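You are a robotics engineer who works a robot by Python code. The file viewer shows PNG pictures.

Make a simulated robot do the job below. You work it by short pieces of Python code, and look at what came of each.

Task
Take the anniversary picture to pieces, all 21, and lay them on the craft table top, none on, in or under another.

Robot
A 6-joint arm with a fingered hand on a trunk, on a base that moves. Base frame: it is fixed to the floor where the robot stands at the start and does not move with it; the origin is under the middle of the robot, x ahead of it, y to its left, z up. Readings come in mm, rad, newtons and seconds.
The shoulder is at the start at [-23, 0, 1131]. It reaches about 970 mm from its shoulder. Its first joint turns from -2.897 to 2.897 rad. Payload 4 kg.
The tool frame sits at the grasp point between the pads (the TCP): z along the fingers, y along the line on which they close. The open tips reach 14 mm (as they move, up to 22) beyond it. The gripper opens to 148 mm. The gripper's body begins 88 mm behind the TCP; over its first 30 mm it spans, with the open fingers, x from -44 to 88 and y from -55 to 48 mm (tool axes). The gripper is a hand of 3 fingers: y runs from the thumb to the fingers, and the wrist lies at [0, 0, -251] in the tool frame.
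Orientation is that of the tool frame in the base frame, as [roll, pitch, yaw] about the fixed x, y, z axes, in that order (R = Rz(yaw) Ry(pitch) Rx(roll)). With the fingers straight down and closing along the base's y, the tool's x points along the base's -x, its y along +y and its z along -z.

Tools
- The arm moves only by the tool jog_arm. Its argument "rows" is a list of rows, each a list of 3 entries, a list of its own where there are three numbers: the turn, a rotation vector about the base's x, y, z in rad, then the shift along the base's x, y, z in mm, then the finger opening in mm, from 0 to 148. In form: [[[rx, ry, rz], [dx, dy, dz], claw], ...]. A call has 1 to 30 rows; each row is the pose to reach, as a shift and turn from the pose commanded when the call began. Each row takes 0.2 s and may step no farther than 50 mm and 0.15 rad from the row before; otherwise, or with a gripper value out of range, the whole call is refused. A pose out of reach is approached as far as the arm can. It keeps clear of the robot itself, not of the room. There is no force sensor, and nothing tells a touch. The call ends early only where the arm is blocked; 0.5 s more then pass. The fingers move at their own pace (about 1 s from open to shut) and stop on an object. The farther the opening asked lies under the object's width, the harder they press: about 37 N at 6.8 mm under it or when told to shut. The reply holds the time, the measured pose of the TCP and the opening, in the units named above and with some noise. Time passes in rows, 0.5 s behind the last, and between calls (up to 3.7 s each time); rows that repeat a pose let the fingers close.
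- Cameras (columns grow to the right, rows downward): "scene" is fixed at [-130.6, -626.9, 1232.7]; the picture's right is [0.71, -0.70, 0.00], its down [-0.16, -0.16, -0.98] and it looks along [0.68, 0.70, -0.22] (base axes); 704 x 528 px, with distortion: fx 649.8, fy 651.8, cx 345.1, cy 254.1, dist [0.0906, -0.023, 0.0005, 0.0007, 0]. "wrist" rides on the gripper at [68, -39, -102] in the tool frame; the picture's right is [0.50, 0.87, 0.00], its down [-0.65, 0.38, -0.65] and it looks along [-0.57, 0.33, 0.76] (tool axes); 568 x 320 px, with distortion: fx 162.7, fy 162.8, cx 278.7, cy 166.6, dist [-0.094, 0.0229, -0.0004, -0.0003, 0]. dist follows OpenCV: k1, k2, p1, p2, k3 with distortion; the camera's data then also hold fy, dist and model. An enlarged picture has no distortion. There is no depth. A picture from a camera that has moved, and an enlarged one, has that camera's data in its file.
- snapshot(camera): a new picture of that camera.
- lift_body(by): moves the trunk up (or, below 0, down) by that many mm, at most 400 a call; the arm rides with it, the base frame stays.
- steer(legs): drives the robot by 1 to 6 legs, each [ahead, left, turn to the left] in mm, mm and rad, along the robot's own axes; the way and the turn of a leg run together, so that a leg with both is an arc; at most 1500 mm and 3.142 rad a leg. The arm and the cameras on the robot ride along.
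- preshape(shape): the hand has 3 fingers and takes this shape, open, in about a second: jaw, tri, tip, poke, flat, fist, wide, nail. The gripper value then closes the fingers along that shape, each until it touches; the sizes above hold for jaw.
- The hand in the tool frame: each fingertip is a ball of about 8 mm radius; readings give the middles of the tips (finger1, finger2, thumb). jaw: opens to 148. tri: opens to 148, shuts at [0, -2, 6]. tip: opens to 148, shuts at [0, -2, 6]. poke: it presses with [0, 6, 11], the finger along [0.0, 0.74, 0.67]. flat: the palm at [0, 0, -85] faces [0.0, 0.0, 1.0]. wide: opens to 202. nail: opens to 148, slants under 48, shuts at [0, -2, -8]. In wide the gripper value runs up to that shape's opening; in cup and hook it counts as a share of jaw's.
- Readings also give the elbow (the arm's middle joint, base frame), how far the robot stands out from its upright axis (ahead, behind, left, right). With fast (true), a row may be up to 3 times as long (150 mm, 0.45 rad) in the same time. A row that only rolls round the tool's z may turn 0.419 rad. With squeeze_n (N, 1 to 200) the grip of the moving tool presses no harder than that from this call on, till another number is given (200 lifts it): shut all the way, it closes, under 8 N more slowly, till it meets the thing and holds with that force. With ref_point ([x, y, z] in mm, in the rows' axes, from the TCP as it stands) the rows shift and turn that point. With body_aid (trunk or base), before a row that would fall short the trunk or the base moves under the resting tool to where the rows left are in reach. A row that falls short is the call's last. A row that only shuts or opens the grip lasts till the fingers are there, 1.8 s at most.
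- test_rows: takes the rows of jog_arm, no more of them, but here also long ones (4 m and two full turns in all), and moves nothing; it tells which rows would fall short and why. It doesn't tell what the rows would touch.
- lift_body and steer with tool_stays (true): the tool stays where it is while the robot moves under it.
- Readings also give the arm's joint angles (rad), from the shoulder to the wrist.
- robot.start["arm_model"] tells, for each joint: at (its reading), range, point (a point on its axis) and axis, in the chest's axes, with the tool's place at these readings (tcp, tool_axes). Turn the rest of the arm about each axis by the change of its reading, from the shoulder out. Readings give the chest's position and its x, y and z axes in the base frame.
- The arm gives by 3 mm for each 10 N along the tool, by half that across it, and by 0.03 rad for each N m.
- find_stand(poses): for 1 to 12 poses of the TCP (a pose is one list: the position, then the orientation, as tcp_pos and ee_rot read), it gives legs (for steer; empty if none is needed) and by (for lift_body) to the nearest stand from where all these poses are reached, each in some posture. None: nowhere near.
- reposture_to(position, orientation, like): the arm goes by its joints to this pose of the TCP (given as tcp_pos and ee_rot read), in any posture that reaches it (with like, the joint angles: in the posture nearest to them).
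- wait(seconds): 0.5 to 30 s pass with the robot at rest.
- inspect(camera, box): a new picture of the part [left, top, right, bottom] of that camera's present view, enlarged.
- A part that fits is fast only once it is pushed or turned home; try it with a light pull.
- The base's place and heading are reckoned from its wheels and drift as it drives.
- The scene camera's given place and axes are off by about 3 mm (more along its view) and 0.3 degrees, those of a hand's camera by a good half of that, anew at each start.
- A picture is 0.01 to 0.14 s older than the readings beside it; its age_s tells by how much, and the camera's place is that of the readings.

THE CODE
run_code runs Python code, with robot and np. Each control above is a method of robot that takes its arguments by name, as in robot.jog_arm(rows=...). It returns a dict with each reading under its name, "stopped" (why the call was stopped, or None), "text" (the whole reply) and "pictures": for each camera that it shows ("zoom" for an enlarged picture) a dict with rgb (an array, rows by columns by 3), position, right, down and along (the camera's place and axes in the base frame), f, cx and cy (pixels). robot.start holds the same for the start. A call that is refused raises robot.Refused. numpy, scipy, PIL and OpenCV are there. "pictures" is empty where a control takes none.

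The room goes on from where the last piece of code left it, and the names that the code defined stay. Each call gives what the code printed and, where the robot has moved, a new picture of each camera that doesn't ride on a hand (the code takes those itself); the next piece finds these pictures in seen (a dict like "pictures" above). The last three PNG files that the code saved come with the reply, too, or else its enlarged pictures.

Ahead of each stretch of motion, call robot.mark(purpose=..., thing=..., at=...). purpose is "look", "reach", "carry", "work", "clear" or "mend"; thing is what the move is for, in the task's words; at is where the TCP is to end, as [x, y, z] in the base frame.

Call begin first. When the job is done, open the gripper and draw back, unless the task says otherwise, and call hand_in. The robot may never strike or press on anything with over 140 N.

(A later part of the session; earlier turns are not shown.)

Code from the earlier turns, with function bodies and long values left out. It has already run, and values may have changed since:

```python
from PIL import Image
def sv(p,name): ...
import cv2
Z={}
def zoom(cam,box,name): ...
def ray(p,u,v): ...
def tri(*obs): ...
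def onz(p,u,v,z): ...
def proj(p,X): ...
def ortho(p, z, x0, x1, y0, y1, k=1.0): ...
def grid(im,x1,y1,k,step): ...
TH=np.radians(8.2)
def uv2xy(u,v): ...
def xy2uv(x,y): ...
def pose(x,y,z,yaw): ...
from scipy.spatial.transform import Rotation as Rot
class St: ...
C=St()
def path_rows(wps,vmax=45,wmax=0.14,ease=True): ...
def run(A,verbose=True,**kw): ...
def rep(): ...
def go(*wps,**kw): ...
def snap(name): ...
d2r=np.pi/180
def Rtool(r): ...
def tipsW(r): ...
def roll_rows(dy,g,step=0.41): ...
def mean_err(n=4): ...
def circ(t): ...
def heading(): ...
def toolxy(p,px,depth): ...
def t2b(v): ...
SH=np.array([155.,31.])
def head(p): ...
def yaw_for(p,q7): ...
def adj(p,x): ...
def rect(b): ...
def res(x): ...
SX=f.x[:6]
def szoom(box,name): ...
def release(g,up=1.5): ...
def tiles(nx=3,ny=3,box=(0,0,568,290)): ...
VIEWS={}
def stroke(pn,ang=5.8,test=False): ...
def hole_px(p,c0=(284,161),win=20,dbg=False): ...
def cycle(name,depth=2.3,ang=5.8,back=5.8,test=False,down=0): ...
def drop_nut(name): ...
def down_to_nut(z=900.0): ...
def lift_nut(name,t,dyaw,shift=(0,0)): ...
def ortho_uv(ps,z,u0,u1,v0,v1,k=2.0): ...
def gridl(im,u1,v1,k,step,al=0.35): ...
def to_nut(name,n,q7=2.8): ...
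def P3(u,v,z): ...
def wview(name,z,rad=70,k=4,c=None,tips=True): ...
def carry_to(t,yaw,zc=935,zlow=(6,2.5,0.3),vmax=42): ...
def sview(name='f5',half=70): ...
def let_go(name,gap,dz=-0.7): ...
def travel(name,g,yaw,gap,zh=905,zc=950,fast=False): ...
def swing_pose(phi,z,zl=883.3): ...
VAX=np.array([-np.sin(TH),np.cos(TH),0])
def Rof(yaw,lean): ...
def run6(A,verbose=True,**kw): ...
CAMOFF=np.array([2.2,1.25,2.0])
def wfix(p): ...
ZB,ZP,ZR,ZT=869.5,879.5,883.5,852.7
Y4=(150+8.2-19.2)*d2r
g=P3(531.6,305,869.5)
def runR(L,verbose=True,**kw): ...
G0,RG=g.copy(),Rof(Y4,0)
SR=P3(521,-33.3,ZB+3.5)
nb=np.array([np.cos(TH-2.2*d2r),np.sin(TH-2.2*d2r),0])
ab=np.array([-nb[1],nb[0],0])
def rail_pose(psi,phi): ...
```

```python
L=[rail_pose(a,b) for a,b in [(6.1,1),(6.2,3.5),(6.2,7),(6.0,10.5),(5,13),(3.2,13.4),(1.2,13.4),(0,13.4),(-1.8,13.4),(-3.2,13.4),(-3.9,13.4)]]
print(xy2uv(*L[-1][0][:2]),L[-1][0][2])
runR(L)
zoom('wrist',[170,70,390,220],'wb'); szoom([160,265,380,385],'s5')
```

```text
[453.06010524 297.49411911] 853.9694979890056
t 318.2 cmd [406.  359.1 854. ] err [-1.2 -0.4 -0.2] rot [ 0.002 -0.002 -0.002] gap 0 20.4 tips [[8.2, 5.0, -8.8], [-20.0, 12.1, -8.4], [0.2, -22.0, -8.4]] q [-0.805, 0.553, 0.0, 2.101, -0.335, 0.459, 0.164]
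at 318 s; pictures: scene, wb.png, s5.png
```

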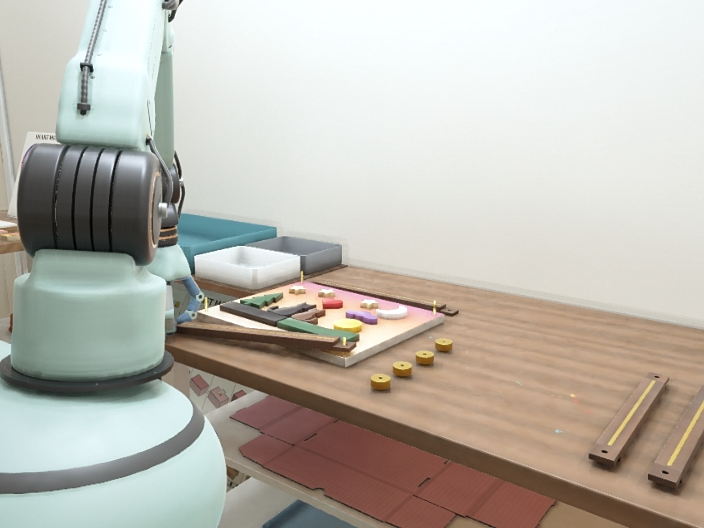

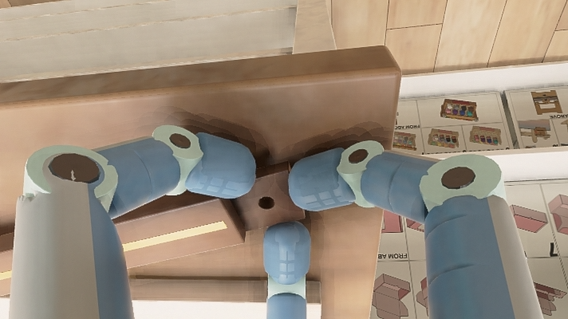

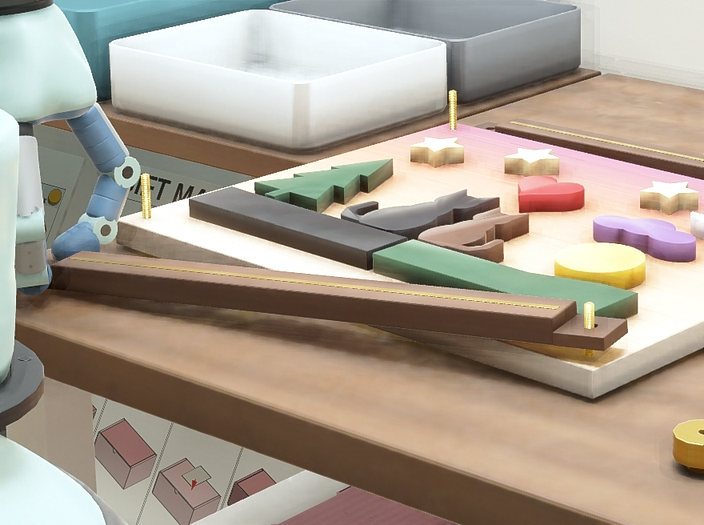

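```python
robot.mark(purpose='clear',thing='near rail',at=[C.p[0],C.p[1],890])
p=C.p.copy(); R0=C.R
runR([(p-[0,0,0.4],R0,0),(p-[0,0,0.4],R0,40)],verbose=False)
Y5=(150+8.2+28)*d2r; L5=7*d2r; h=P3(520,-42,908); R5=Rof(Y5,L5)
robot.mark(purpose='reach',thing='near rail',at=[h[0],h[1],873])
C.yaw=0
A=path_rows([(p[0],p[1],890,0,42),(p[0]+8,p[1]-25,925,0.05,44),(h[0]-5,h[1]+15,928,0.95,44),(*h,1,44)],vmax=44,wmax=0.2)
from scipy.spatial.transform import Slerp
sl=Slerp([0,1],Rot.concatenate([R0,R5]))
runR([(a[:3],sl(np.clip(a[3],0,1)),a[4]) for a in A]); C.yaw=Y5; C.lean=L5
```

```text
t 322.1 cmd [520.7  32.6 908. ] err [ 1.5 -2.   0.5] rot [0.004 0.003 0.005] gap 44.0 42.6 tips [[25.2, 15.5, -8.0], [-26.1, 15.2, -8.1], [0.3, -29.8, -7.6]] q [0.159, 0.253, 0.0, 2.382, 0.159, 0.265, -1.847]
at 322 s; pictures: scene
```

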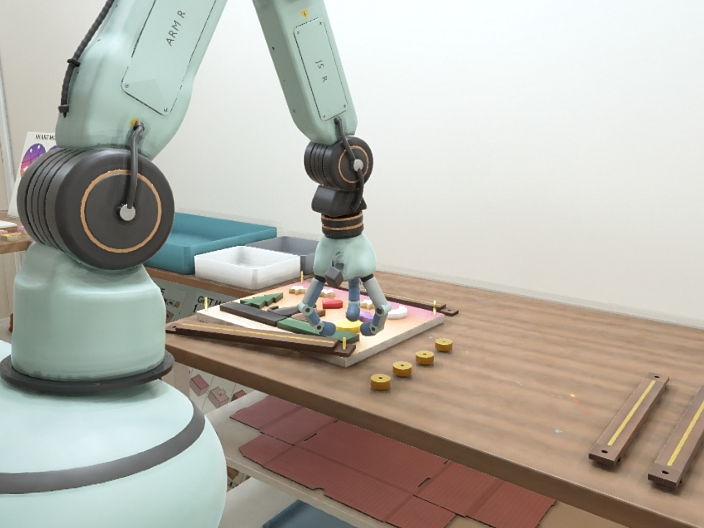

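```python
wview('a',884,rad=60,k=5); VIEWS['N4']=tiles(4,4); szoom([322,322,372,360],'s5'); szoom([150,265,390,385],'s6')
```

```text
at 322 s; pictures: a.png, s5.png, s6.png
```

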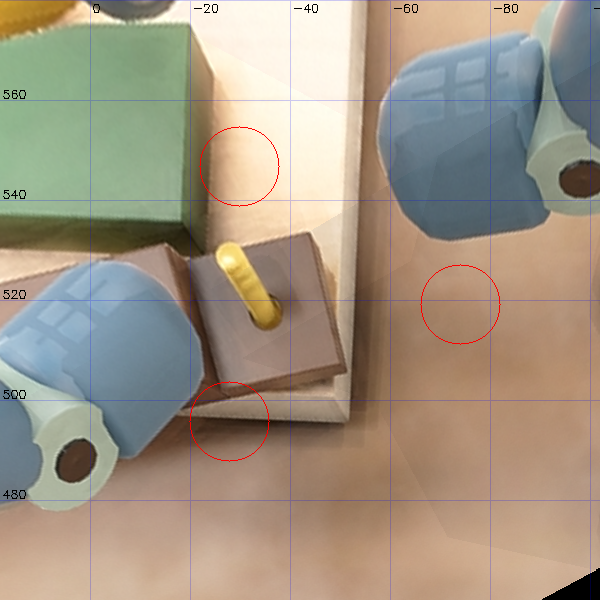

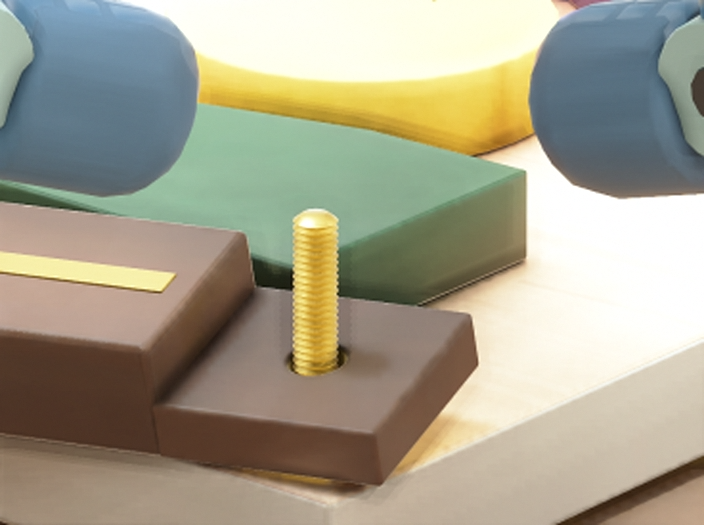

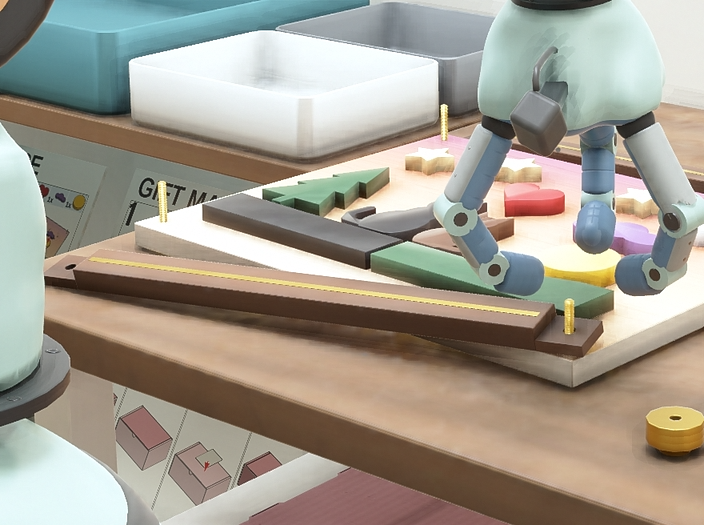

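```python
SX[2]+=2.0
s5=dict(Z['s5']); s5['position']=s5['position']+[0,0,2.0]
cam=VIEWS['a'][0]['position']
def tri2(r1,r2):
    A=np.zeros((3,3));b=np.zeros(3)
    for o,d in (r1,r2):
        d=d/np.linalg.norm(d); M=np.eye(3)-np.outer(d,d);A+=M;b+=M@o
    X=np.linalg.solve(A,b); return X
for nm_,sp,(a,b) in [('inner end',(472,314),(533.4,-44.2)),('outer end',(376,434),(505.6,-48.6)),('hole',(316,361),(517.2,-35)),('stud top',(316,213),(529,-27.7)),('strip corner',(526,171),(575.3,-19.8))]:
    X=tri2(ray(s5,*sp),(cam,P3(a,b,884)-cam)); print(nm_,xy2uv(*X[:2]).round(1),X[2].round(1))
```

```text
inner end [534.5 -43.2] 881.9
outer end [510.2 -46.9] 876.0
hole [520.6 -32.3] 878.0
stud top [520.8 -32.1] 894.9
strip corner [578.9 -17.7] 880.3
at 322 s; pictures: none, as the robot has not moved
```

```python
g=P3(519.7,-40.8,868.8); L5=10*d2r; R5=Rof(Y5,L5)
robot.mark(purpose='reach',thing='near rail',at=g.tolist())
runR([(np.r_[g[:2],900],Rof(Y5,8.5*d2r),44),(np.r_[g[:2],886],R5,44),(np.r_[g[:2],875],R5,44),(np.r_[g[:2],870.5],R5,44),(g,R5,44)])
zoom('wrist',[200,90,360,200],'wa')
assert C.last['tcp_pos'][2]-C.p[2]<1.8
runR([(g,R5,0)]*3,squeeze_n=5)
print([ (xy2uv(*t[:2]).round(1),round(t[2],1)) for t in tipsW(C.last)])
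zoom('wrist',[200,90,360,200],'wb'); szoom([312,315,382,368],'s5')
```

```text
t 323.5 cmd [520.2  33.7 868.8] err [ 1.3  0.4 -2.1] rot [-0.002  0.006  0.004] gap 44 42.6 tips [[25.2, 15.5, -8.0], [-26.1, 15.2, -8.1], [0.3, -29.8, -7.6]] q [0.15, 0.367, 0.0, 2.423, 0.623, 0.073, -2.306]
t 325.8 cmd [520.2  33.7 868.8] err [ 1.   0.5 -1.9] rot [-0.002  0.005  0.004] gap 0 22.1 tips [[19.5, 9.9, -7.5], [-18.5, 11.2, -8.8], [-0.2, -12.7, -9.5]] q [0.15, 0.367, 0.0, 2.423, 0.621, 0.073, -2.304]
[(array([500.6, -30. ]), np.float64(871.1)), (array([537.8, -29.9]), np.float64(878.7)), (array([519. , -53.2]), np.float64(876.2))]
at 326 s; pictures: scene, wa.png, wb.png, s5.png
```

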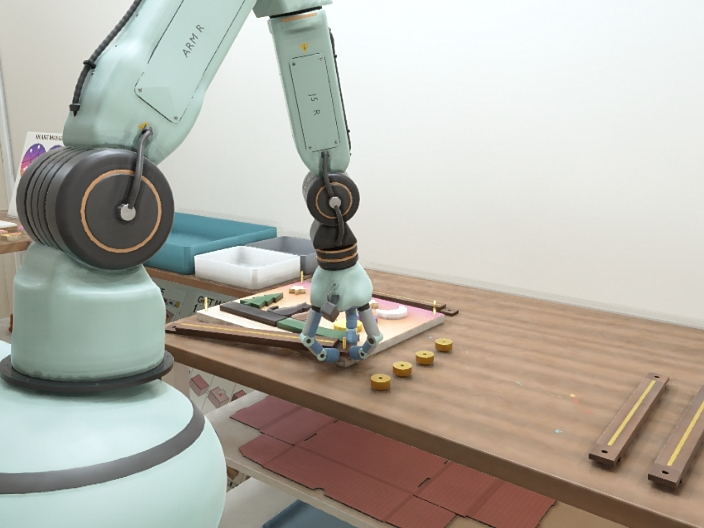

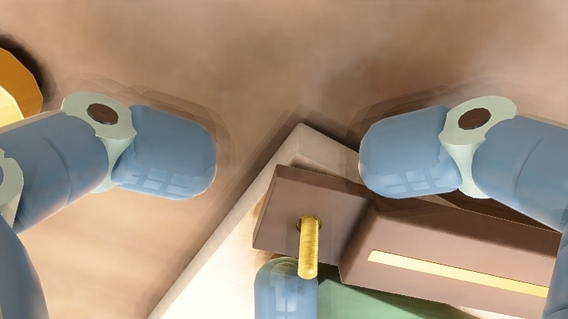

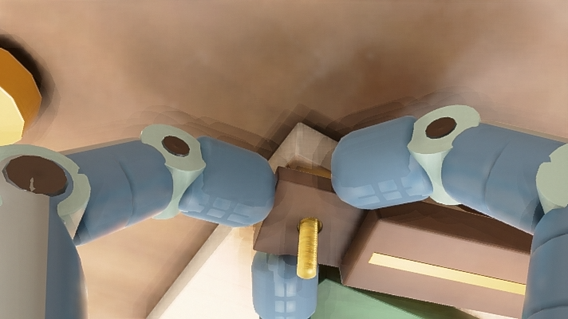

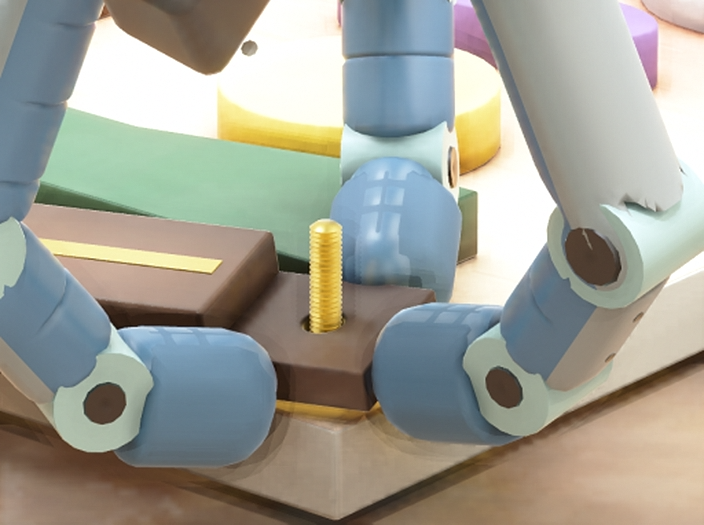

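```python
robot.mark(purpose='carry',thing='near rail',at=P3(455,-45,853).tolist())
G0,RG=g.copy(),R5; PC=P3(519.5,-32.5,875.5)
nb=np.array([np.cos(TH+11*d2r),np.sin(TH+11*d2r),0]); ab=np.array([-nb[1],nb[0],0])
def lap_pose(dz,unroll,du=0,dv=0,dphi=0):
    tilt=np.degrees(np.arcsin((18+dz)/343)-np.arcsin(18/343))
    R1=Rot.from_rotvec([0,0,dphi*d2r])*Rot.from_rotvec(-nb*tilt*d2r)*Rot.from_rotvec(VAX*unroll*d2r)
    return (PC+R1.apply(G0-PC)+P3(du,dv,dz),R1*RG,0)
runR([lap_pose(a,b) for a,b in [(2,1),(5,3),(9,5.5),(13,8)]])
print([ (xy2uv(*t[:2]).round(1),round(t[2],1)) for t in tipsW(C.last)])
zoom('wrist',[200,90,360,200],'wb'); szoom([312,310,382,363],'s5')
```

```text
t 327.2 cmd [519.4  33.4 882.1] err [ 0.2  0.  -1.4] rot [-0.005 -0.001  0.002] gap 0 21.6 tips [[19.6, 10.8, -9.5], [-18.5, 11.2, -8.8], [-0.2, -12.7, -9.5]] q [0.11, 0.353, 0.0, 2.334, -0.08, 0.283, -1.571]
[(array([499.4, -29.3]), np.float64(888.9)), (array([537.5, -30.1]), np.float64(889.8)), (array([518.4, -53.3]), np.float64(890.7))]
at 327 s; pictures: scene, wb.png, s5.png
```

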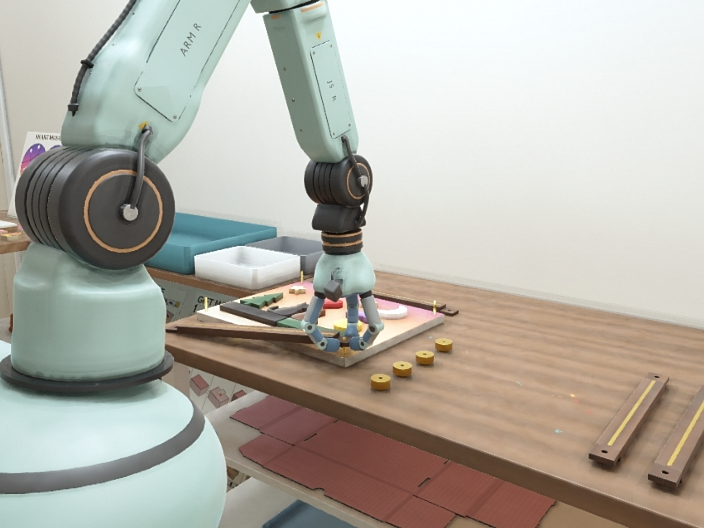

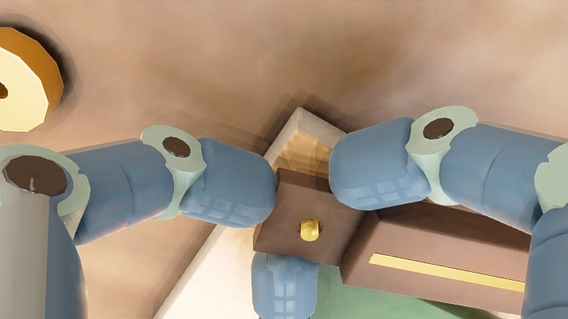

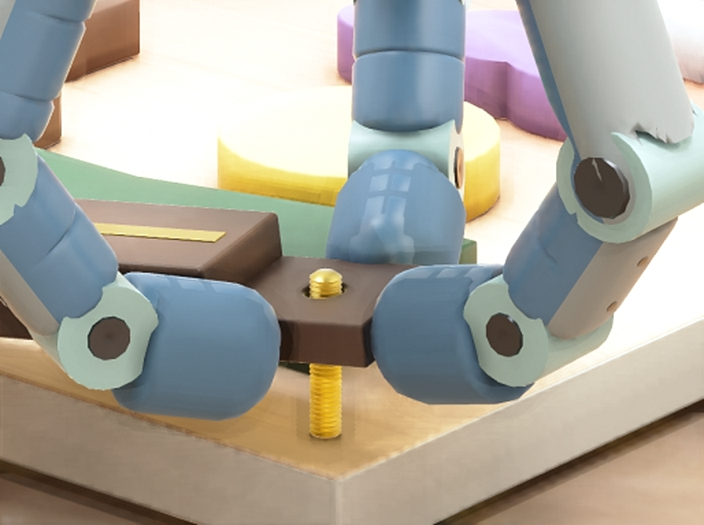

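```python
L=[lap_pose(19,10),lap_pose(26,10),lap_pose(32,10),lap_pose(34,10,-6,-0.7,-1),lap_pose(34,10,-22,-3,-3.8),lap_pose(34,10,-42,-5,-7.3),lap_pose(31,10,-60,-6.3,-10.3),lap_pose(20,10,-66,-6.5,-11.4),lap_pose(3,10,-66,-6.5,-11.4),lap_pose(-9,10,-66,-6.5,-11.4),lap_pose(-14,10,-66,-6.5,-11.4),lap_pose(-16,10,-66,-6.5,-11.4)]
runR(L)
print([ (xy2uv(*t[:2]).round(1),round(t[2],1)) for t in tipsW(C.last)])
snap('wb'); szoom([150,275,390,400],'s5')
```

```text
t 329.9 cmd [453.   18.2 852.5] err [ 0.4 -0.2 -1.4] rot [-0.004  0.001  0.002] gap 0 21.9 tips [[19.2, 9.4, -8.8], [-18.5, 11.2, -8.8], [-0.3, -11.5, -10.6]] q [0.218, 0.387, 0.0, 2.492, 0.44, 0.164, -1.99]
[(array([434.8, -33.7]), np.float64(860.5)), (array([471.9, -40.6]), np.float64(860.2)), (array([449. , -58.6]), np.float64(861.2))]
at 330 s; pictures: scene, wb.png, s5.png
```

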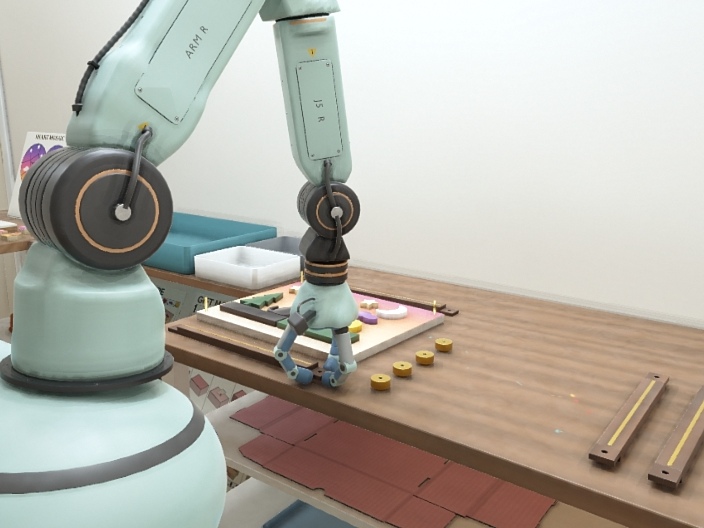

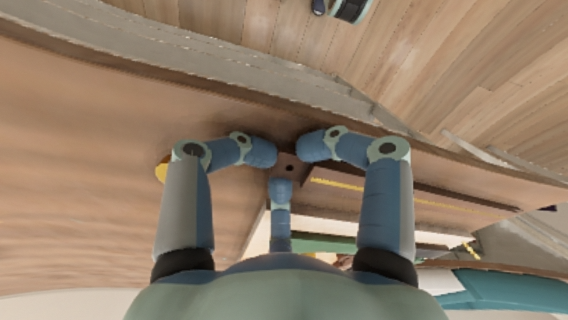

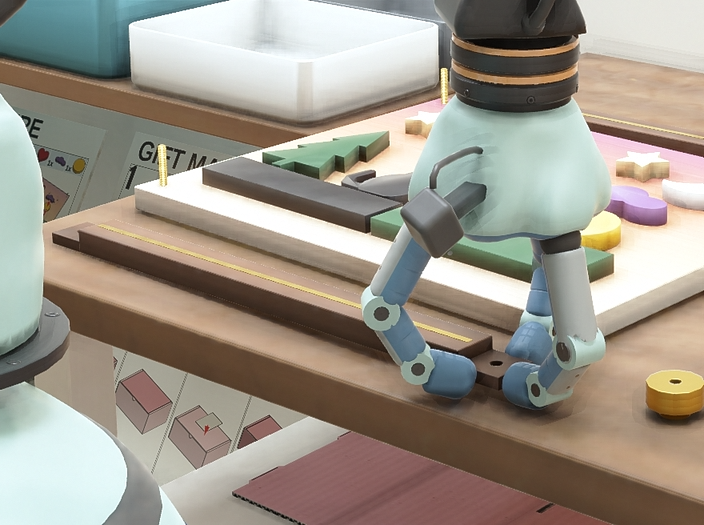

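```python
OLD=np.array([1.3356,0.4836,0])
for k_ in ['R','F']:
    for p in VIEWS[k_]:
        if not p.get('refit'): p['position']=p['position']+p['R']@(OLD-CAMOFF); p['refit']=True
Image.fromarray(gridl(ortho_uv(VIEWS['N4'],ZP,520,790,-50,320,3),790,320,3,20,0.25)).save('a.png')
Image.fromarray(gridl(ortho_uv(VIEWS['R'],ZP,520,790,-50,320,3),790,320,3,20,0.25)).save('b.png')
Image.fromarray(gridl(ortho_uv(VIEWS['N2'],ZP,520,790,-50,320,3),790,320,3,20,0.25)).save('c.png')
```

```text
at 330 s; pictures: a.png, b.png, c.png
```

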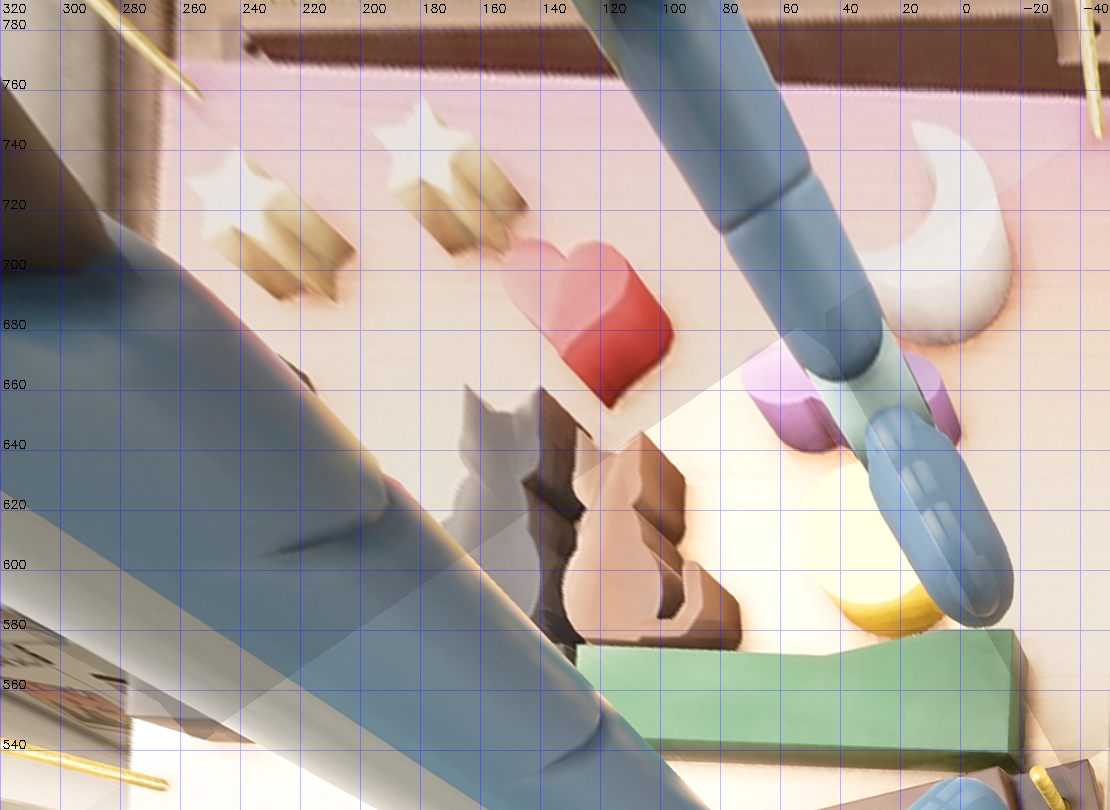

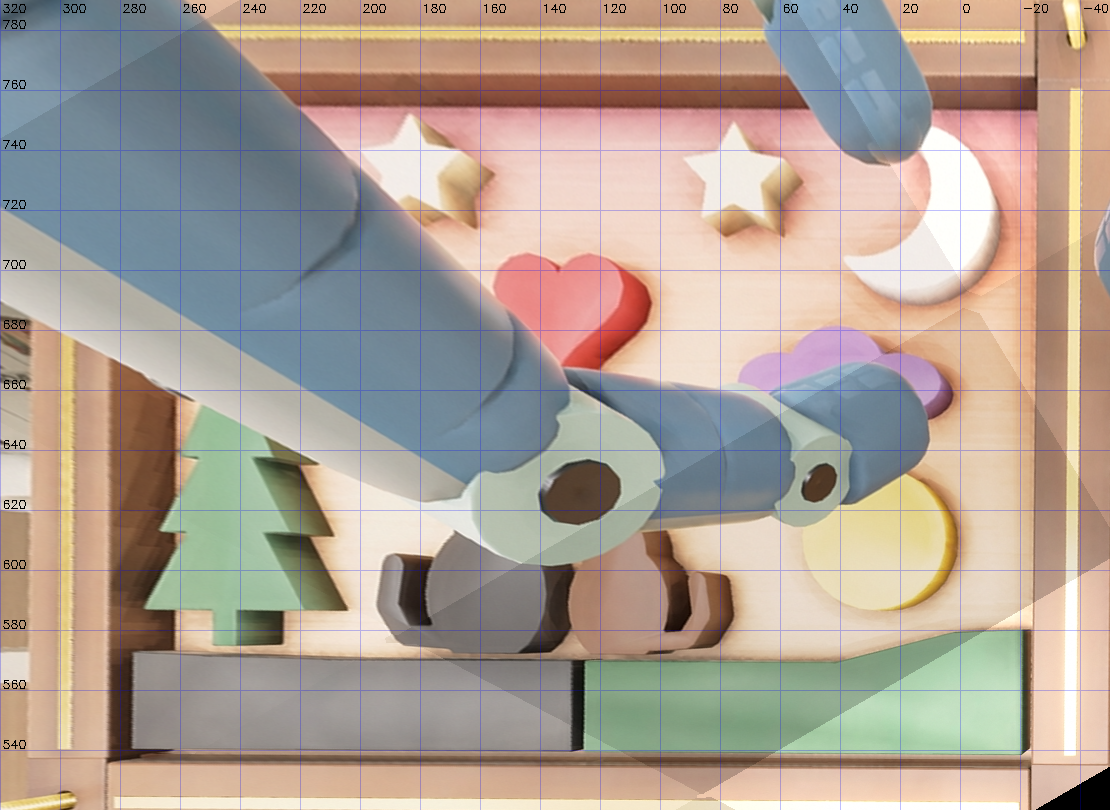

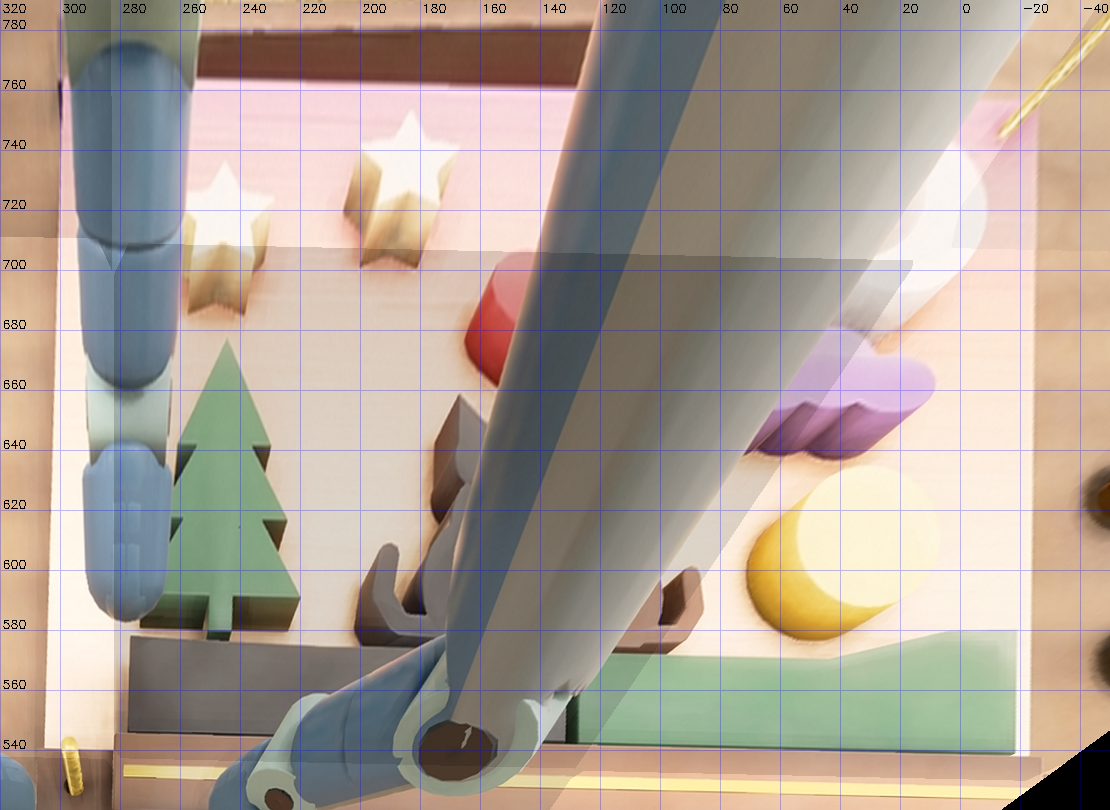

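```python
from scipy import ndimage as ndi
def rot2(a): return np.array([[np.cos(a),-np.sin(a)],[np.sin(a),np.cos(a)]])
BA=-2.26*d2r
def place(pts,o,a=BA): return np.array(pts,float)@rot2(a).T+o
def star(): return [[(17 if i%2==0 else 8.0)*np.cos(i*np.pi/5),(17 if i%2==0 else 8.0)*np.sin(i*np.pi/5)] for i in range(10)]
tt=np.linspace(0,2*np.pi,60,endpoint=False)
def ell(c,a,b): return np.c_[c[0]+a*np.cos(tt),c[1]+b*np.sin(tt)]
half=[(0,4),(11.5,4),(11.5,26.5),(37,13.5),(37,21),(61.7,9.6),(61.7,15.3),(97,0)]
heart=np.c_[1.32*(13*np.cos(tt)-5*np.cos(2*tt)-2*np.cos(3*tt)-np.cos(4*tt)),1.32*16*np.sin(tt)**3]
hh=[(-23,0),(-8,13),(-2,19),(4,21.5),(10,20),(14.5,15),(15.5,10),(14,5),(10,0)]
heart=hh+[(x,-y) for x,y in hh[-2:0:-1]]
ao=np.radians(np.linspace(124,360,30)); ai=np.radians(np.linspace(-43,-191,20))
moon=np.r_[np.c_[719+28.5*np.cos(ao),15+28.5*np.sin(ao)],np.c_[728+25.2*np.cos(ai),33.5+25.2*np.sin(ai)]]
SHP={'left star':[place(star(),(724,243))],'middle star':[place(star(),(740,182))],'right star':[place(star(),(734,75))],
'heart':[place(heart,(694.5,132.5))],'moon':[moon],'sun':[ell((611,31),24,24)],
'cloud':[ell((664,58),10.5,15),ell((662.5,22),10.5,15),ell((667,40),15,15)],
'tree':[place(half+[(x,-y) for x,y in half[-2::-1]],(583.7,247.5))],
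'black cat':[np.array([(661.6,166.8),(654,158),(654,151),(660.8,142.4),(644,141.6),(636,143.5),(631,148),(616,144),(596,141),(586,143),(580,150),(580,184),(592,196),(608,196),(612,191),(608,188),(594,189),(588,180),(596,177),(612,174),(632,164),(637,167.5),(644,168.5)])],
'brown cat':[np.array([(647.3,127.7),(639.5,120),(639.3,113),(646,106.7),(630,106),(621,109),(612,104.5),(600,101.2),(586.7,100),(583.7,96.7),(589,92),(599,92),(603,90),(600,86.7),(586.7,86.7),(578,96),(578,125),(586.7,131.3),(600,131.7),(612,128.5),(621,124.7),(631.7,128.7)])],
'green strip':[np.array([(575,127.7),(571,45),(580,-1.7),(580,-17.7),(539.3,-16.5),(544.5,128.5)])],
'black strip':[np.array([(582.4,277.2),(577.5,220),(575.5,131),(544.8,132),(550.5,278)])]}
STUDS=[place([[a,b]],(520.7,-32.2))[0] for a in (0,250) for b in (0,329.5)]
U0,V0,KK=420,-140,2
def mask_of(polys):
    m=np.zeros((460*KK,540*KK),np.uint8)
    for P in polys: cv2.fillPoly(m,[np.round((np.array(P)-[U0,V0])[:,::-1]*KK*8).astype(np.int32)],1,shift=3)
    return m
def sdf(m): return ndi.distance_transform_edt(m==0)/KK
def samp(D,P): return ndi.map_coordinates(D,[(P[...,0]-U0)*KK,(P[...,1]-V0)*KK],order=1,mode='nearest')
def com(name):
    m=mask_of(SHP[name]); return np.array(ndi.center_of_mass(m))/KK+[U0,V0]
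def plan(name,left,Rmax=36,top=1,ths=range(0,120,4),inc_w=1.0):
    D=sdf(mask_of(SHP[name])); gu,gv=np.gradient(ndi.gaussian_filter(D,3))
    O=sdf(mask_of([P for k in left if k!=name for P in SHP[k]]+[ell(s_,3,3) for s_ in STUDS]))
    cm=com(name); gs=np.arange(-24,24.1,1.5); Cs=np.stack(np.meshgrid(gs,gs,indexing='ij'),-1).reshape(-1,2)+cm
    Rs=np.arange(Rmax+6,7,-0.5); res=[]
    for th in ths:
        Rc=[];inc=[];PT=[];ok=np.ones(len(Cs),bool);dirs=[]
        for k in range(3):
            a=np.radians(th+120*k); d=np.array([np.cos(a),np.sin(a)]); n=np.array([-d[1],d[0]]); dirs.append((d,n))
            worst=np.zeros(len(Cs)); rmax=np.zeros(len(Cs))
            for e in (0,-1.8,1.8):
                P=Cs[:,None,:]+e*n+Rs[None,:,None]*d; hit=samp(D,P)<7.3
                i=hit.argmax(1); ok&=hit.any(1)&(i>0); Pc=P[np.arange(len(Cs)),i]
                N=np.c_[samp(gu,Pc),samp(gv,Pc)]; N/=np.linalg.norm(N,axis=1)[:,None]+1e-9
                an=np.degrees(np.arccos(np.clip(N@d,-1,1))); worst=np.maximum(worst,an*(1 if e==0 else 0.8)); rmax=np.maximum(rmax,Rs[i]-(0 if e==0 else 1.5))
                if e==0: PT.append(Pc)
            Rc.append(rmax); inc.append(worst)
        Rc=np.array(Rc); inc=np.array(inc); PT=np.array(PT); Ra=Rc.max(0)+4.5
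        ok&=Ra<=Rmax+4.5
        clr=np.full(len(Cs),99.); own=np.full(len(Cs),99.)
        for k,(d,n) in enumerate(dirs):
            for f_ in (0,.5,1):
                clr=np.minimum(clr,samp(O,Cs+(Rc[k]+(Ra-Rc[k])*f_)[:,None]*d)-9.5)
            own=np.minimum(own,samp(D,Cs+Ra[:,None]*d)-8)
            for s_ in (8,16,24,30):
                for w_ in (-10.5,0,10.5):
                    Q=Cs+(Ra+s_)[:,None]*d+w_*n; clr=np.minimum(clr,np.where(samp(O,Q)<0.3,-3,samp(O,Q))); own=np.minimum(own,samp(D,Q))
        marg=np.full(len(Cs),99.)
        for k in range(3):
            a,b=PT[k],PT[(k+1)%3]; e=b-a; marg=np.minimum(marg,(e[:,0]*(cm-a)[:,1]-e[:,1]*(cm-a)[:,0])/(np.linalg.norm(e,axis=1)+1e-6))
        cost=inc_w*inc.max(0)+0.2*inc.mean(0)+np.clip(5-clr,0,None)*8+np.clip(2.5-own,0,None)*8+np.clip(8-marg,0,None)*1.2+np.clip(Ra-32,0,None)*2+0.6*(Rc.max(0)-Rc.min(0))+1e3*(~ok)+200*(clr<1)
        j=cost.argmin(); res.append(dict(name=name,cost=round(cost[j],1),th=th,C=Cs[j].round(1),R=Rc[:,j],Ra=Ra[j],inc=inc[:,j].round(),clr=round(clr[j],1),own=round(own[j],1),marg=round(marg[j],1)))
    res.sort(key=lambda r:r['cost']); return res[:top] if top>1 else res[0]
LEFT=list(SHP)
for n_ in LEFT:
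    print(plan(n_,LEFT)); print('   alone',plan(n_,[n_]))
```

```text
{'name': 'left star', 'cost': np.float64(29.0), 'th': 20, 'C': array([719.5, 247.4]), 'R': array([19. , 18. , 20.5]), 'Ra': np.float64(25.0), 'inc': array([11., 19., 16.]), 'clr': np.float64(6.3), 'own': np.float64(3.3), 'marg': np.float64(3.5)}
   alone {'name': 'left star', 'cost': np.float64(25.7), 'th': 44, 'C': array([725.5, 236.9]), 'R': array([20. , 19.5, 18. ]), 'Ra': np.float64(24.5), 'inc': array([16., 15., 14.]), 'clr': np.float64(19.5), 'own': np.float64(3.2), 'marg': np.float64(3.7)}
{'name': 'middle star', 'cost': np.float64(25.7), 'th': 44, 'C': array([741.5, 175.9]), 'R': array([20. , 19.5, 18. ]), 'Ra': np.float64(24.5), 'inc': array([16., 15., 14.]), 'clr': np.float64(22.1), 'own': np.float64(3.2), 'marg': np.float64(3.7)}
   alone {'name': 'middle star', 'cost': np.float64(25.7), 'th': 44, 'C': array([741.5, 175.9]), 'R': array([20. , 19.5, 18. ]), 'Ra': np.float64(24.5), 'inc': array([16., 15., 14.]), 'clr': np.float64(63.4), 'own': np.float64(3.2), 'marg': np.float64(3.7)}
{'name': 'right star', 'cost': np.float64(29.2), 'th': 72, 'C': array([735.5,  80.9]), 'R': array([18., 19., 20.]), 'Ra': np.float64(24.5), 'inc': array([19., 17., 15.]), 'clr': np.float64(9.9), 'own': np.float64(3.0), 'marg': np.float64(3.6)}
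   alone {'name': 'right star', 'cost': np.float64(25.7), 'th': 44, 'C': array([735.5,  68.9]), 'R': array([20. , 19.5, 18. ]), 'Ra': np.float64(24.5), 'inc': array([16., 15., 14.]), 'clr': np.float64(58.5), 'own': np.float64(3.2), 'marg': np.float64(3.7)}
{'name': 'heart', 'cost': np.float64(20.9), 'th': 108, 'C': array([699.3, 137.1]), 'R': array([23. , 28.5, 16. ]), 'Ra': np.float64(33.0), 'inc': array([ 9.,  3., 10.]), 'clr': np.float64(8.7), 'own': np.float64(3.5), 'marg': np.float64(8.2)}
   alone {'name': 'heart', 'cost': np.float64(20.1), 'th': 116, 'C': array([693.3, 134.1]), 'R': array([21. , 22.5, 21. ]), 'Ra': np.float64(27.0), 'inc': array([14., 11., 16.]), 'clr': np.float64(99.0), 'own': np.float64(3.4), 'marg': np.float64(8.8)}
{'name': 'moon', 'cost': np.float64(31.9), 'th': 72, 'C': array([ 7.145e+02, -3.000e-01]), 'R': array([18.5, 25. , 25. ]), 'Ra': np.float64(29.5), 'inc': array([12., 18., 22.]), 'clr': np.float64(5.6), 'own': np.float64(3.3), 'marg': np.float64(5.8)}
   alone {'name': 'moon', 'cost': np.float64(27.8), 'th': 72, 'C': array([714.5,   2.7]), 'R': array([16. , 26.5, 27.5]), 'Ra': np.float64(32.0), 'inc': array([15., 17., 17.]), 'clr': np.float64(5.9), 'own': np.float64(3.2), 'marg': np.float64(7.4)}
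{'name': 'sun', 'cost': np.float64(274.7), 'th': 4, 'C': array([611.,  31.]), 'R': array([31., 31., 31.]), 'Ra': np.float64(35.5), 'inc': array([3., 3., 2.]), 'clr': np.float64(-3.0), 'own': np.float64(3.4), 'marg': np.float64(15.5)}
   alone {'name': 'sun', 'cost': np.float64(10.7), 'th': 4, 'C': array([611.,  31.]), 'R': array([31., 31., 31.]), 'Ra': np.float64(35.5), 'inc': array([3., 3., 2.]), 'clr': np.float64(49.9), 'own': np.float64(3.4), 'marg': np.float64(15.5)}
{'name': 'cloud', 'cost': np.float64(80.8), 'th': 20, 'C': array([659.,  37.]), 'R': array([31. , 16.5, 34. ]), 'Ra': np.float64(38.5), 'inc': array([ 5., 22., 30.]), 'clr': np.float64(2.2), 'own': np.float64(3.1), 'marg': np.float64(7.6)}
   alone {'name': 'cloud', 'cost': np.float64(37.0), 'th': 88, 'C': array([666.5,  46. ]), 'R': array([33.5, 23.5, 25.5]), 'Ra': np.float64(38.0), 'inc': array([13., 14., 14.]), 'clr': np.float64(64.5), 'own': np.float64(3.3), 'marg': np.float64(6.1)}
{'name': 'tree', 'cost': np.float64(77.8), 'th': 20, 'C': array([641.5, 253.3]), 'R': array([22., 31., 30.]), 'Ra': np.float64(35.5), 'inc': array([43., 29., 32.]), 'clr': np.float64(7.8), 'own': np.float64(2.2), 'marg': np.float64(-2.8)}
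   alone {'name': 'tree', 'cost': np.float64(33.8), 'th': 60, 'C': array([610. , 245.8]), 'R': array([31. , 33.5, 30.5]), 'Ra': np.float64(38.0), 'inc': array([9., 3., 7.]), 'clr': np.float64(38.4), 'own': np.float64(3.5), 'marg': np.float64(0.4)}
{'name': 'black cat', 'cost': np.float64(342.3), 'th': 48, 'C': array([599.5, 161.4]), 'R': array([25. , 27. , 27.5]), 'Ra': np.float64(32.0), 'inc': array([13., 12., 10.]), 'clr': np.float64(-9.5), 'own': np.float64(2.6), 'marg': np.float64(-0.2)}
   alone {'name': 'black cat', 'cost': np.float64(26.3), 'th': 48, 'C': array([599.5, 161.4]), 'R': array([25. , 27. , 27.5]), 'Ra': np.float64(32.0), 'inc': array([13., 12., 10.]), 'clr': np.float64(99.0), 'own': np.float64(2.6), 'marg': np.float64(-0.2)}
{'name': 'brown cat', 'cost': np.float64(338.5), 'th': 64, 'C': array([598.2, 115.5]), 'R': array([23.5, 27.5, 22.5]), 'Ra': np.float64(32.0), 'inc': array([12.,  4., 13.]), 'clr': np.float64(-9.5), 'own': np.float64(3.7), 'marg': np.float64(4.1)}
   alone {'name': 'brown cat', 'cost': np.float64(22.5), 'th': 64, 'C': array([598.2, 115.5]), 'R': array([23.5, 27.5, 22.5]), 'Ra': np.float64(32.0), 'inc': array([12.,  4., 13.]), 'clr': np.float64(99.0), 'own': np.float64(3.7), 'marg': np.float64(4.1)}
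{'name': 'green strip', 'cost': np.float64(98.7), 'th': 0, 'C': array([549.4,  71. ]), 'R': array([30. , 27.5, 31.5]), 'Ra': np.float64(36.0), 'inc': array([ 5., 53., 60.]), 'clr': np.float64(5.0), 'own': np.float64(2.1), 'marg': np.float64(-6.4)}
   alone {'name': 'green strip', 'cost': np.float64(75.2), 'th': 116, 'C': array([547.9,  53. ]), 'R': array([29.5, 26.5, 31. ]), 'Ra': np.float64(35.5), 'inc': array([58., 57.,  3.]), 'clr': np.float64(21.8), 'own': np.float64(2.7), 'marg': np.float64(8.4)}
{'name': 'black strip', 'cost': np.float64(108.6), 'th': 0, 'C': array([553.8, 209.4]), 'R': array([30.5, 25.5, 29.5]), 'Ra': np.float64(35.0), 'inc': array([ 5., 57., 60.]), 'clr': np.float64(1.6), 'own': np.float64(2.2), 'marg': np.float64(6.3)}
   alone {'name': 'black strip', 'cost': np.float64(74.2), 'th': 116, 'C': array([553.8, 207.9]), 'R': array([29.5, 26. , 30.5]), 'Ra': np.float64(35.0), 'inc': array([57., 56.,  2.]), 'clr': np.float64(23.1), 'own': np.float64(2.5), 'marg': np.float64(7.5)}
at 330 s; pictures: none, as the robot has not moved
```

```python
ORDER=['moon','right star','cloud','heart','middle star','left star','green strip','sun','black strip','tree','brown cat','black cat']
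PL={}; left=list(SHP)
for n_ in ORDER:
    PL[n_]=plan(n_,left,Rmax=40); print(PL[n_]); 
    if n_=='brown cat': print('  alt',plan('black cat',left,Rmax=44))
    left.remove(n_)
```

```text
{'name': 'moon', 'cost': np.float64(31.9), 'th': 72, 'C': array([ 7.145e+02, -3.000e-01]), 'R': array([18.5, 25. , 25. ]), 'Ra': np.float64(29.5), 'inc': array([12., 18., 22.]), 'clr': np.float64(5.6), 'own': np.float64(3.3), 'marg': np.float64(5.8)}
{'name': 'right star', 'cost': np.float64(25.7), 'th': 44, 'C': array([735.5,  68.9]), 'R': array([20. , 19.5, 18. ]), 'Ra': np.float64(24.5), 'inc': array([16., 15., 14.]), 'clr': np.float64(10.0), 'own': np.float64(3.2), 'marg': np.float64(3.7)}
{'name': 'cloud', 'cost': np.float64(54.9), 'th': 12, 'C': array([660.5,  32.5]), 'R': array([29., 21., 29.]), 'Ra': np.float64(33.5), 'inc': array([16., 31., 27.]), 'clr': np.float64(4.2), 'own': np.float64(3.2), 'marg': np.float64(3.8)}
{'name': 'heart', 'cost': np.float64(20.9), 'th': 108, 'C': array([699.3, 137.1]), 'R': array([23. , 28.5, 16. ]), 'Ra': np.float64(33.0), 'inc': array([ 9.,  3., 10.]), 'clr': np.float64(8.7), 'own': np.float64(3.5), 'marg': np.float64(8.2)}
{'name': 'middle star', 'cost': np.float64(25.7), 'th': 44, 'C': array([741.5, 175.9]), 'R': array([20. , 19.5, 18. ]), 'Ra': np.float64(24.5), 'inc': array([16., 15., 14.]), 'clr': np.float64(28.4), 'own': np.float64(3.2), 'marg': np.float64(3.7)}
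{'name': 'left star', 'cost': np.float64(29.0), 'th': 20, 'C': array([719.5, 247.4]), 'R': array([19. , 18. , 20.5]), 'Ra': np.float64(25.0), 'inc': array([11., 19., 16.]), 'clr': np.float64(16.3), 'own': np.float64(3.3), 'marg': np.float64(3.5)}
{'name': 'green strip', 'cost': np.float64(98.7), 'th': 0, 'C': array([549.4,  71. ]), 'R': array([30. , 27.5, 31.5]), 'Ra': np.float64(36.0), 'inc': array([ 5., 53., 60.]), 'clr': np.float64(5.0), 'own': np.float64(2.1), 'marg': np.float64(-6.4)}
{'name': 'sun', 'cost': np.float64(12.3), 'th': 16, 'C': array([611.,  31.]), 'R': array([31.5, 31. , 31.5]), 'Ra': np.float64(36.0), 'inc': array([3., 2., 3.]), 'clr': np.float64(12.5), 'own': np.float64(3.8), 'marg': np.float64(15.6)}
{'name': 'black strip', 'cost': np.float64(108.6), 'th': 0, 'C': array([553.8, 209.4]), 'R': array([30.5, 25.5, 29.5]), 'Ra': np.float64(35.0), 'inc': array([ 5., 57., 60.]), 'clr': np.float64(1.6), 'own': np.float64(2.2), 'marg': np.float64(6.3)}
{'name': 'tree', 'cost': np.float64(33.8), 'th': 60, 'C': array([610. , 245.8]), 'R': array([31. , 33.5, 30.5]), 'Ra': np.float64(38.0), 'inc': array([9., 3., 7.]), 'clr': np.float64(14.3), 'own': np.float64(3.5), 'marg': np.float64(0.4)}
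{'name': 'brown cat', 'cost': np.float64(96.3), 'th': 116, 'C': array([590.7,  94.5]), 'R': array([40. , 16. , 18.5]), 'Ra': np.float64(44.5), 'inc': array([26.,  9., 21.]), 'clr': np.float64(4.6), 'own': np.float64(3.5), 'marg': np.float64(-12.0)}
  alt {'name': 'black cat', 'cost': np.float64(112.4), 'th': 116, 'C': array([589. , 185.4]), 'R': array([13., 30., 26.]), 'Ra': np.float64(34.5), 'inc': array([19., 56., 39.]), 'clr': np.float64(14.4), 'own': np.float64(2.3), 'marg': np.float64(-18.9)}
{'name': 'black cat', 'cost': np.float64(26.3), 'th': 48, 'C': array([599.5, 161.4]), 'R': array([25. , 27. , 27.5]), 'Ra': np.float64(32.0), 'inc': array([13., 12., 10.]), 'clr': np.float64(99.0), 'own': np.float64(2.6), 'marg': np.float64(-0.2)}
at 330 s; pictures: none, as the robot has not moved
```

```python
import time
def rectp(u0,u1,v0,v1): return np.array([(u0,v0),(u1,v0),(u1,v1),(u0,v1)],float)
FIX=[ell((u,-126),14,14) for u in (480,540,600,660)]+[rectp(462,740,-432,-405),rectp(462,740,-496,-468),rectp(505,800,-52,310),rectp(822,860,-60,310),rectp(440,470,-55,305)]
LU0,LV0=380,-700
def bigmask(polys):
    m=np.zeros((560,720),np.uint8)
    for P in polys: cv2.fillPoly(m,[np.round((np.array(P)-[LU0,LV0])[:,::-1]).astype(np.int32)],1)
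    return m
DF=ndi.distance_transform_edt(bigmask(FIX)==0)
def sampi(D,P,o): 
    i=np.clip((P[:,0]-o[0]).round().astype(int),0,D.shape[0]-1); j=np.clip((P[:,1]-o[1]).round().astype(int),0,D.shape[1]-1); return D[i,j]
LOC={}
for n_ in ORDER:
    c=PL[n_]['C']; m=np.zeros((300,300),np.uint8)
    for P in SHP[n_]: cv2.fillPoly(m,[np.round(np.array(P)-c+150)[:,::-1].astype(np.int32)],1)
    cs,_=cv2.findContours(m,cv2.RETR_EXTERNAL,cv2.CHAIN_APPROX_NONE); out=np.vstack([q[:,0,::-1] for q in cs])[::5]-150.
    ln=[]
    for k in range(3):
        a=np.radians(PL[n_]['th']+120*k); d=np.array([np.cos(a),np.sin(a)]); n=np.array([-d[1],d[0]])
        ln+=[(PL[n_]['Ra']+s_)*d+w_*n for s_ in (-8,2,12,22,31) for w_ in (-10.5,0,10.5)]
    LOC[n_]=dict(D=ndi.distance_transform_edt(m==0)-ndi.distance_transform_edt(m>0),out=out,lane=np.array(ln))
SHU=xy2uv(*SH)
def pen(x,lim): return float((np.clip(lim-x.min(),0,None))**2)
def single(n_,s):
    R=rot2(s[2]); o=LOC[n_]['out']@R.T+s[:2]; l=LOC[n_]['lane']@R.T+s[:2]
    c=pen(sampi(DF,o,(LU0,LV0)),24)+2*pen(sampi(DF,l,(LU0,LV0)),7)+3*max(0,452-o[:,0].min())**2+3*max(0,np.linalg.norm(s[:2]-SHU)-675)**2+3*max(0,o[:,1].max()+85)**2
    r0=-np.pi/2 if 'strip' in n_ else 0
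    return c+0.02*abs(s[1])+40*abs(s[2]-r0)*(3 if 'strip' in n_ else 1)
def pair(a,sa,b,sb):  # a placed later than b
    if np.linalg.norm(sa[:2]-sb[:2])>230: return 0
    Ra,Rb=rot2(sa[2]),rot2(sb[2])
    o=(LOC[a]['out']@Ra.T+sa[:2]-sb[:2])@Rb; l=(LOC[a]['lane']@Ra.T+sa[:2]-sb[:2])@Rb
    return pen(sampi(LOC[b]['D'],o,(-150,-150)),24)+2*pen(sampi(LOC[b]['D'],l,(-150,-150)),7)
init={'moon':(715,-215,0),'right star':(790,-120,0),'cloud':(630,-205,0),'heart':(550,-195,0),'middle star':(725,-120,0),'left star':(790,-195,0),'green strip':(530,-350,-1.57),'sun':(480,-200,0),'black strip':(530,-560,-1.57),'tree':(485,-275,0),'brown cat':(710,-330,0),'black cat':(610,-285,0)}
ST={k:np.array(v,float) for k,v in init.items()}
def local(n_,s):
    i=ORDER.index(n_); return single(n_,s)+sum(pair(n_,s,m,ST[m]) if j<i else pair(m,ST[m],n_,s) for j,m in enumerate(ORDER) if m!=n_)
rng=np.random.default_rng(0); t0=time.time(); N=16000
for it in range(N):
    T=30*(1-it/N)**2+0.05; n_=ORDER[it%12]; sc=rng.choice([2,6,20]); s=ST[n_]+rng.normal(size=3)*[sc,sc,sc*0.01]
    if local(n_,s)-local(n_,ST[n_])<-T*np.log(rng.random()): ST[n_]=s
print(time.time()-t0)
im=np.full((560,720,3),255,np.uint8); im[DF==0]=(150,150,150)
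for n_ in ORDER:
    s=ST[n_]; R=rot2(s[2]); print(n_,s[:2].round(),round(np.degrees(s[2])),round(local(n_,s),1))
    for P in SHP[n_]: cv2.fillPoly(im,[np.round(((np.array(P)-PL[n_]['C'])@R.T+s[:2]-[LU0,LV0])[:,::-1]).astype(np.int32)],(0,120,0))
    for q in LOC[n_]['lane']@R.T+s[:2]-[LU0,LV0]: cv2.circle(im,(int(q[1]),int(q[0])),1,(255,0,0),-1)
Image.fromarray(im[::-1,::-1]).save('a.png')
```

```text
57.80185079574585
moon [ 689. -203.] 0 4.1
right star [ 820. -114.] 0 2.5
cloud [ 652. -270.] 0 5.4
heart [ 582. -203.] 0 4.2
middle star [ 726. -110.] 0 2.2
left star [ 796. -153.] 0 3.3
green strip [ 648. -331.] -90 6.6
sun [ 488. -188.] 0 4.0
black strip [ 535. -548.] -90 11.0
tree [ 500. -285.] 0 5.9
brown cat [ 772. -232.] 0 4.7
black cat [ 752. -308.] 0 6.2
at 330 s; pictures: a.png
```

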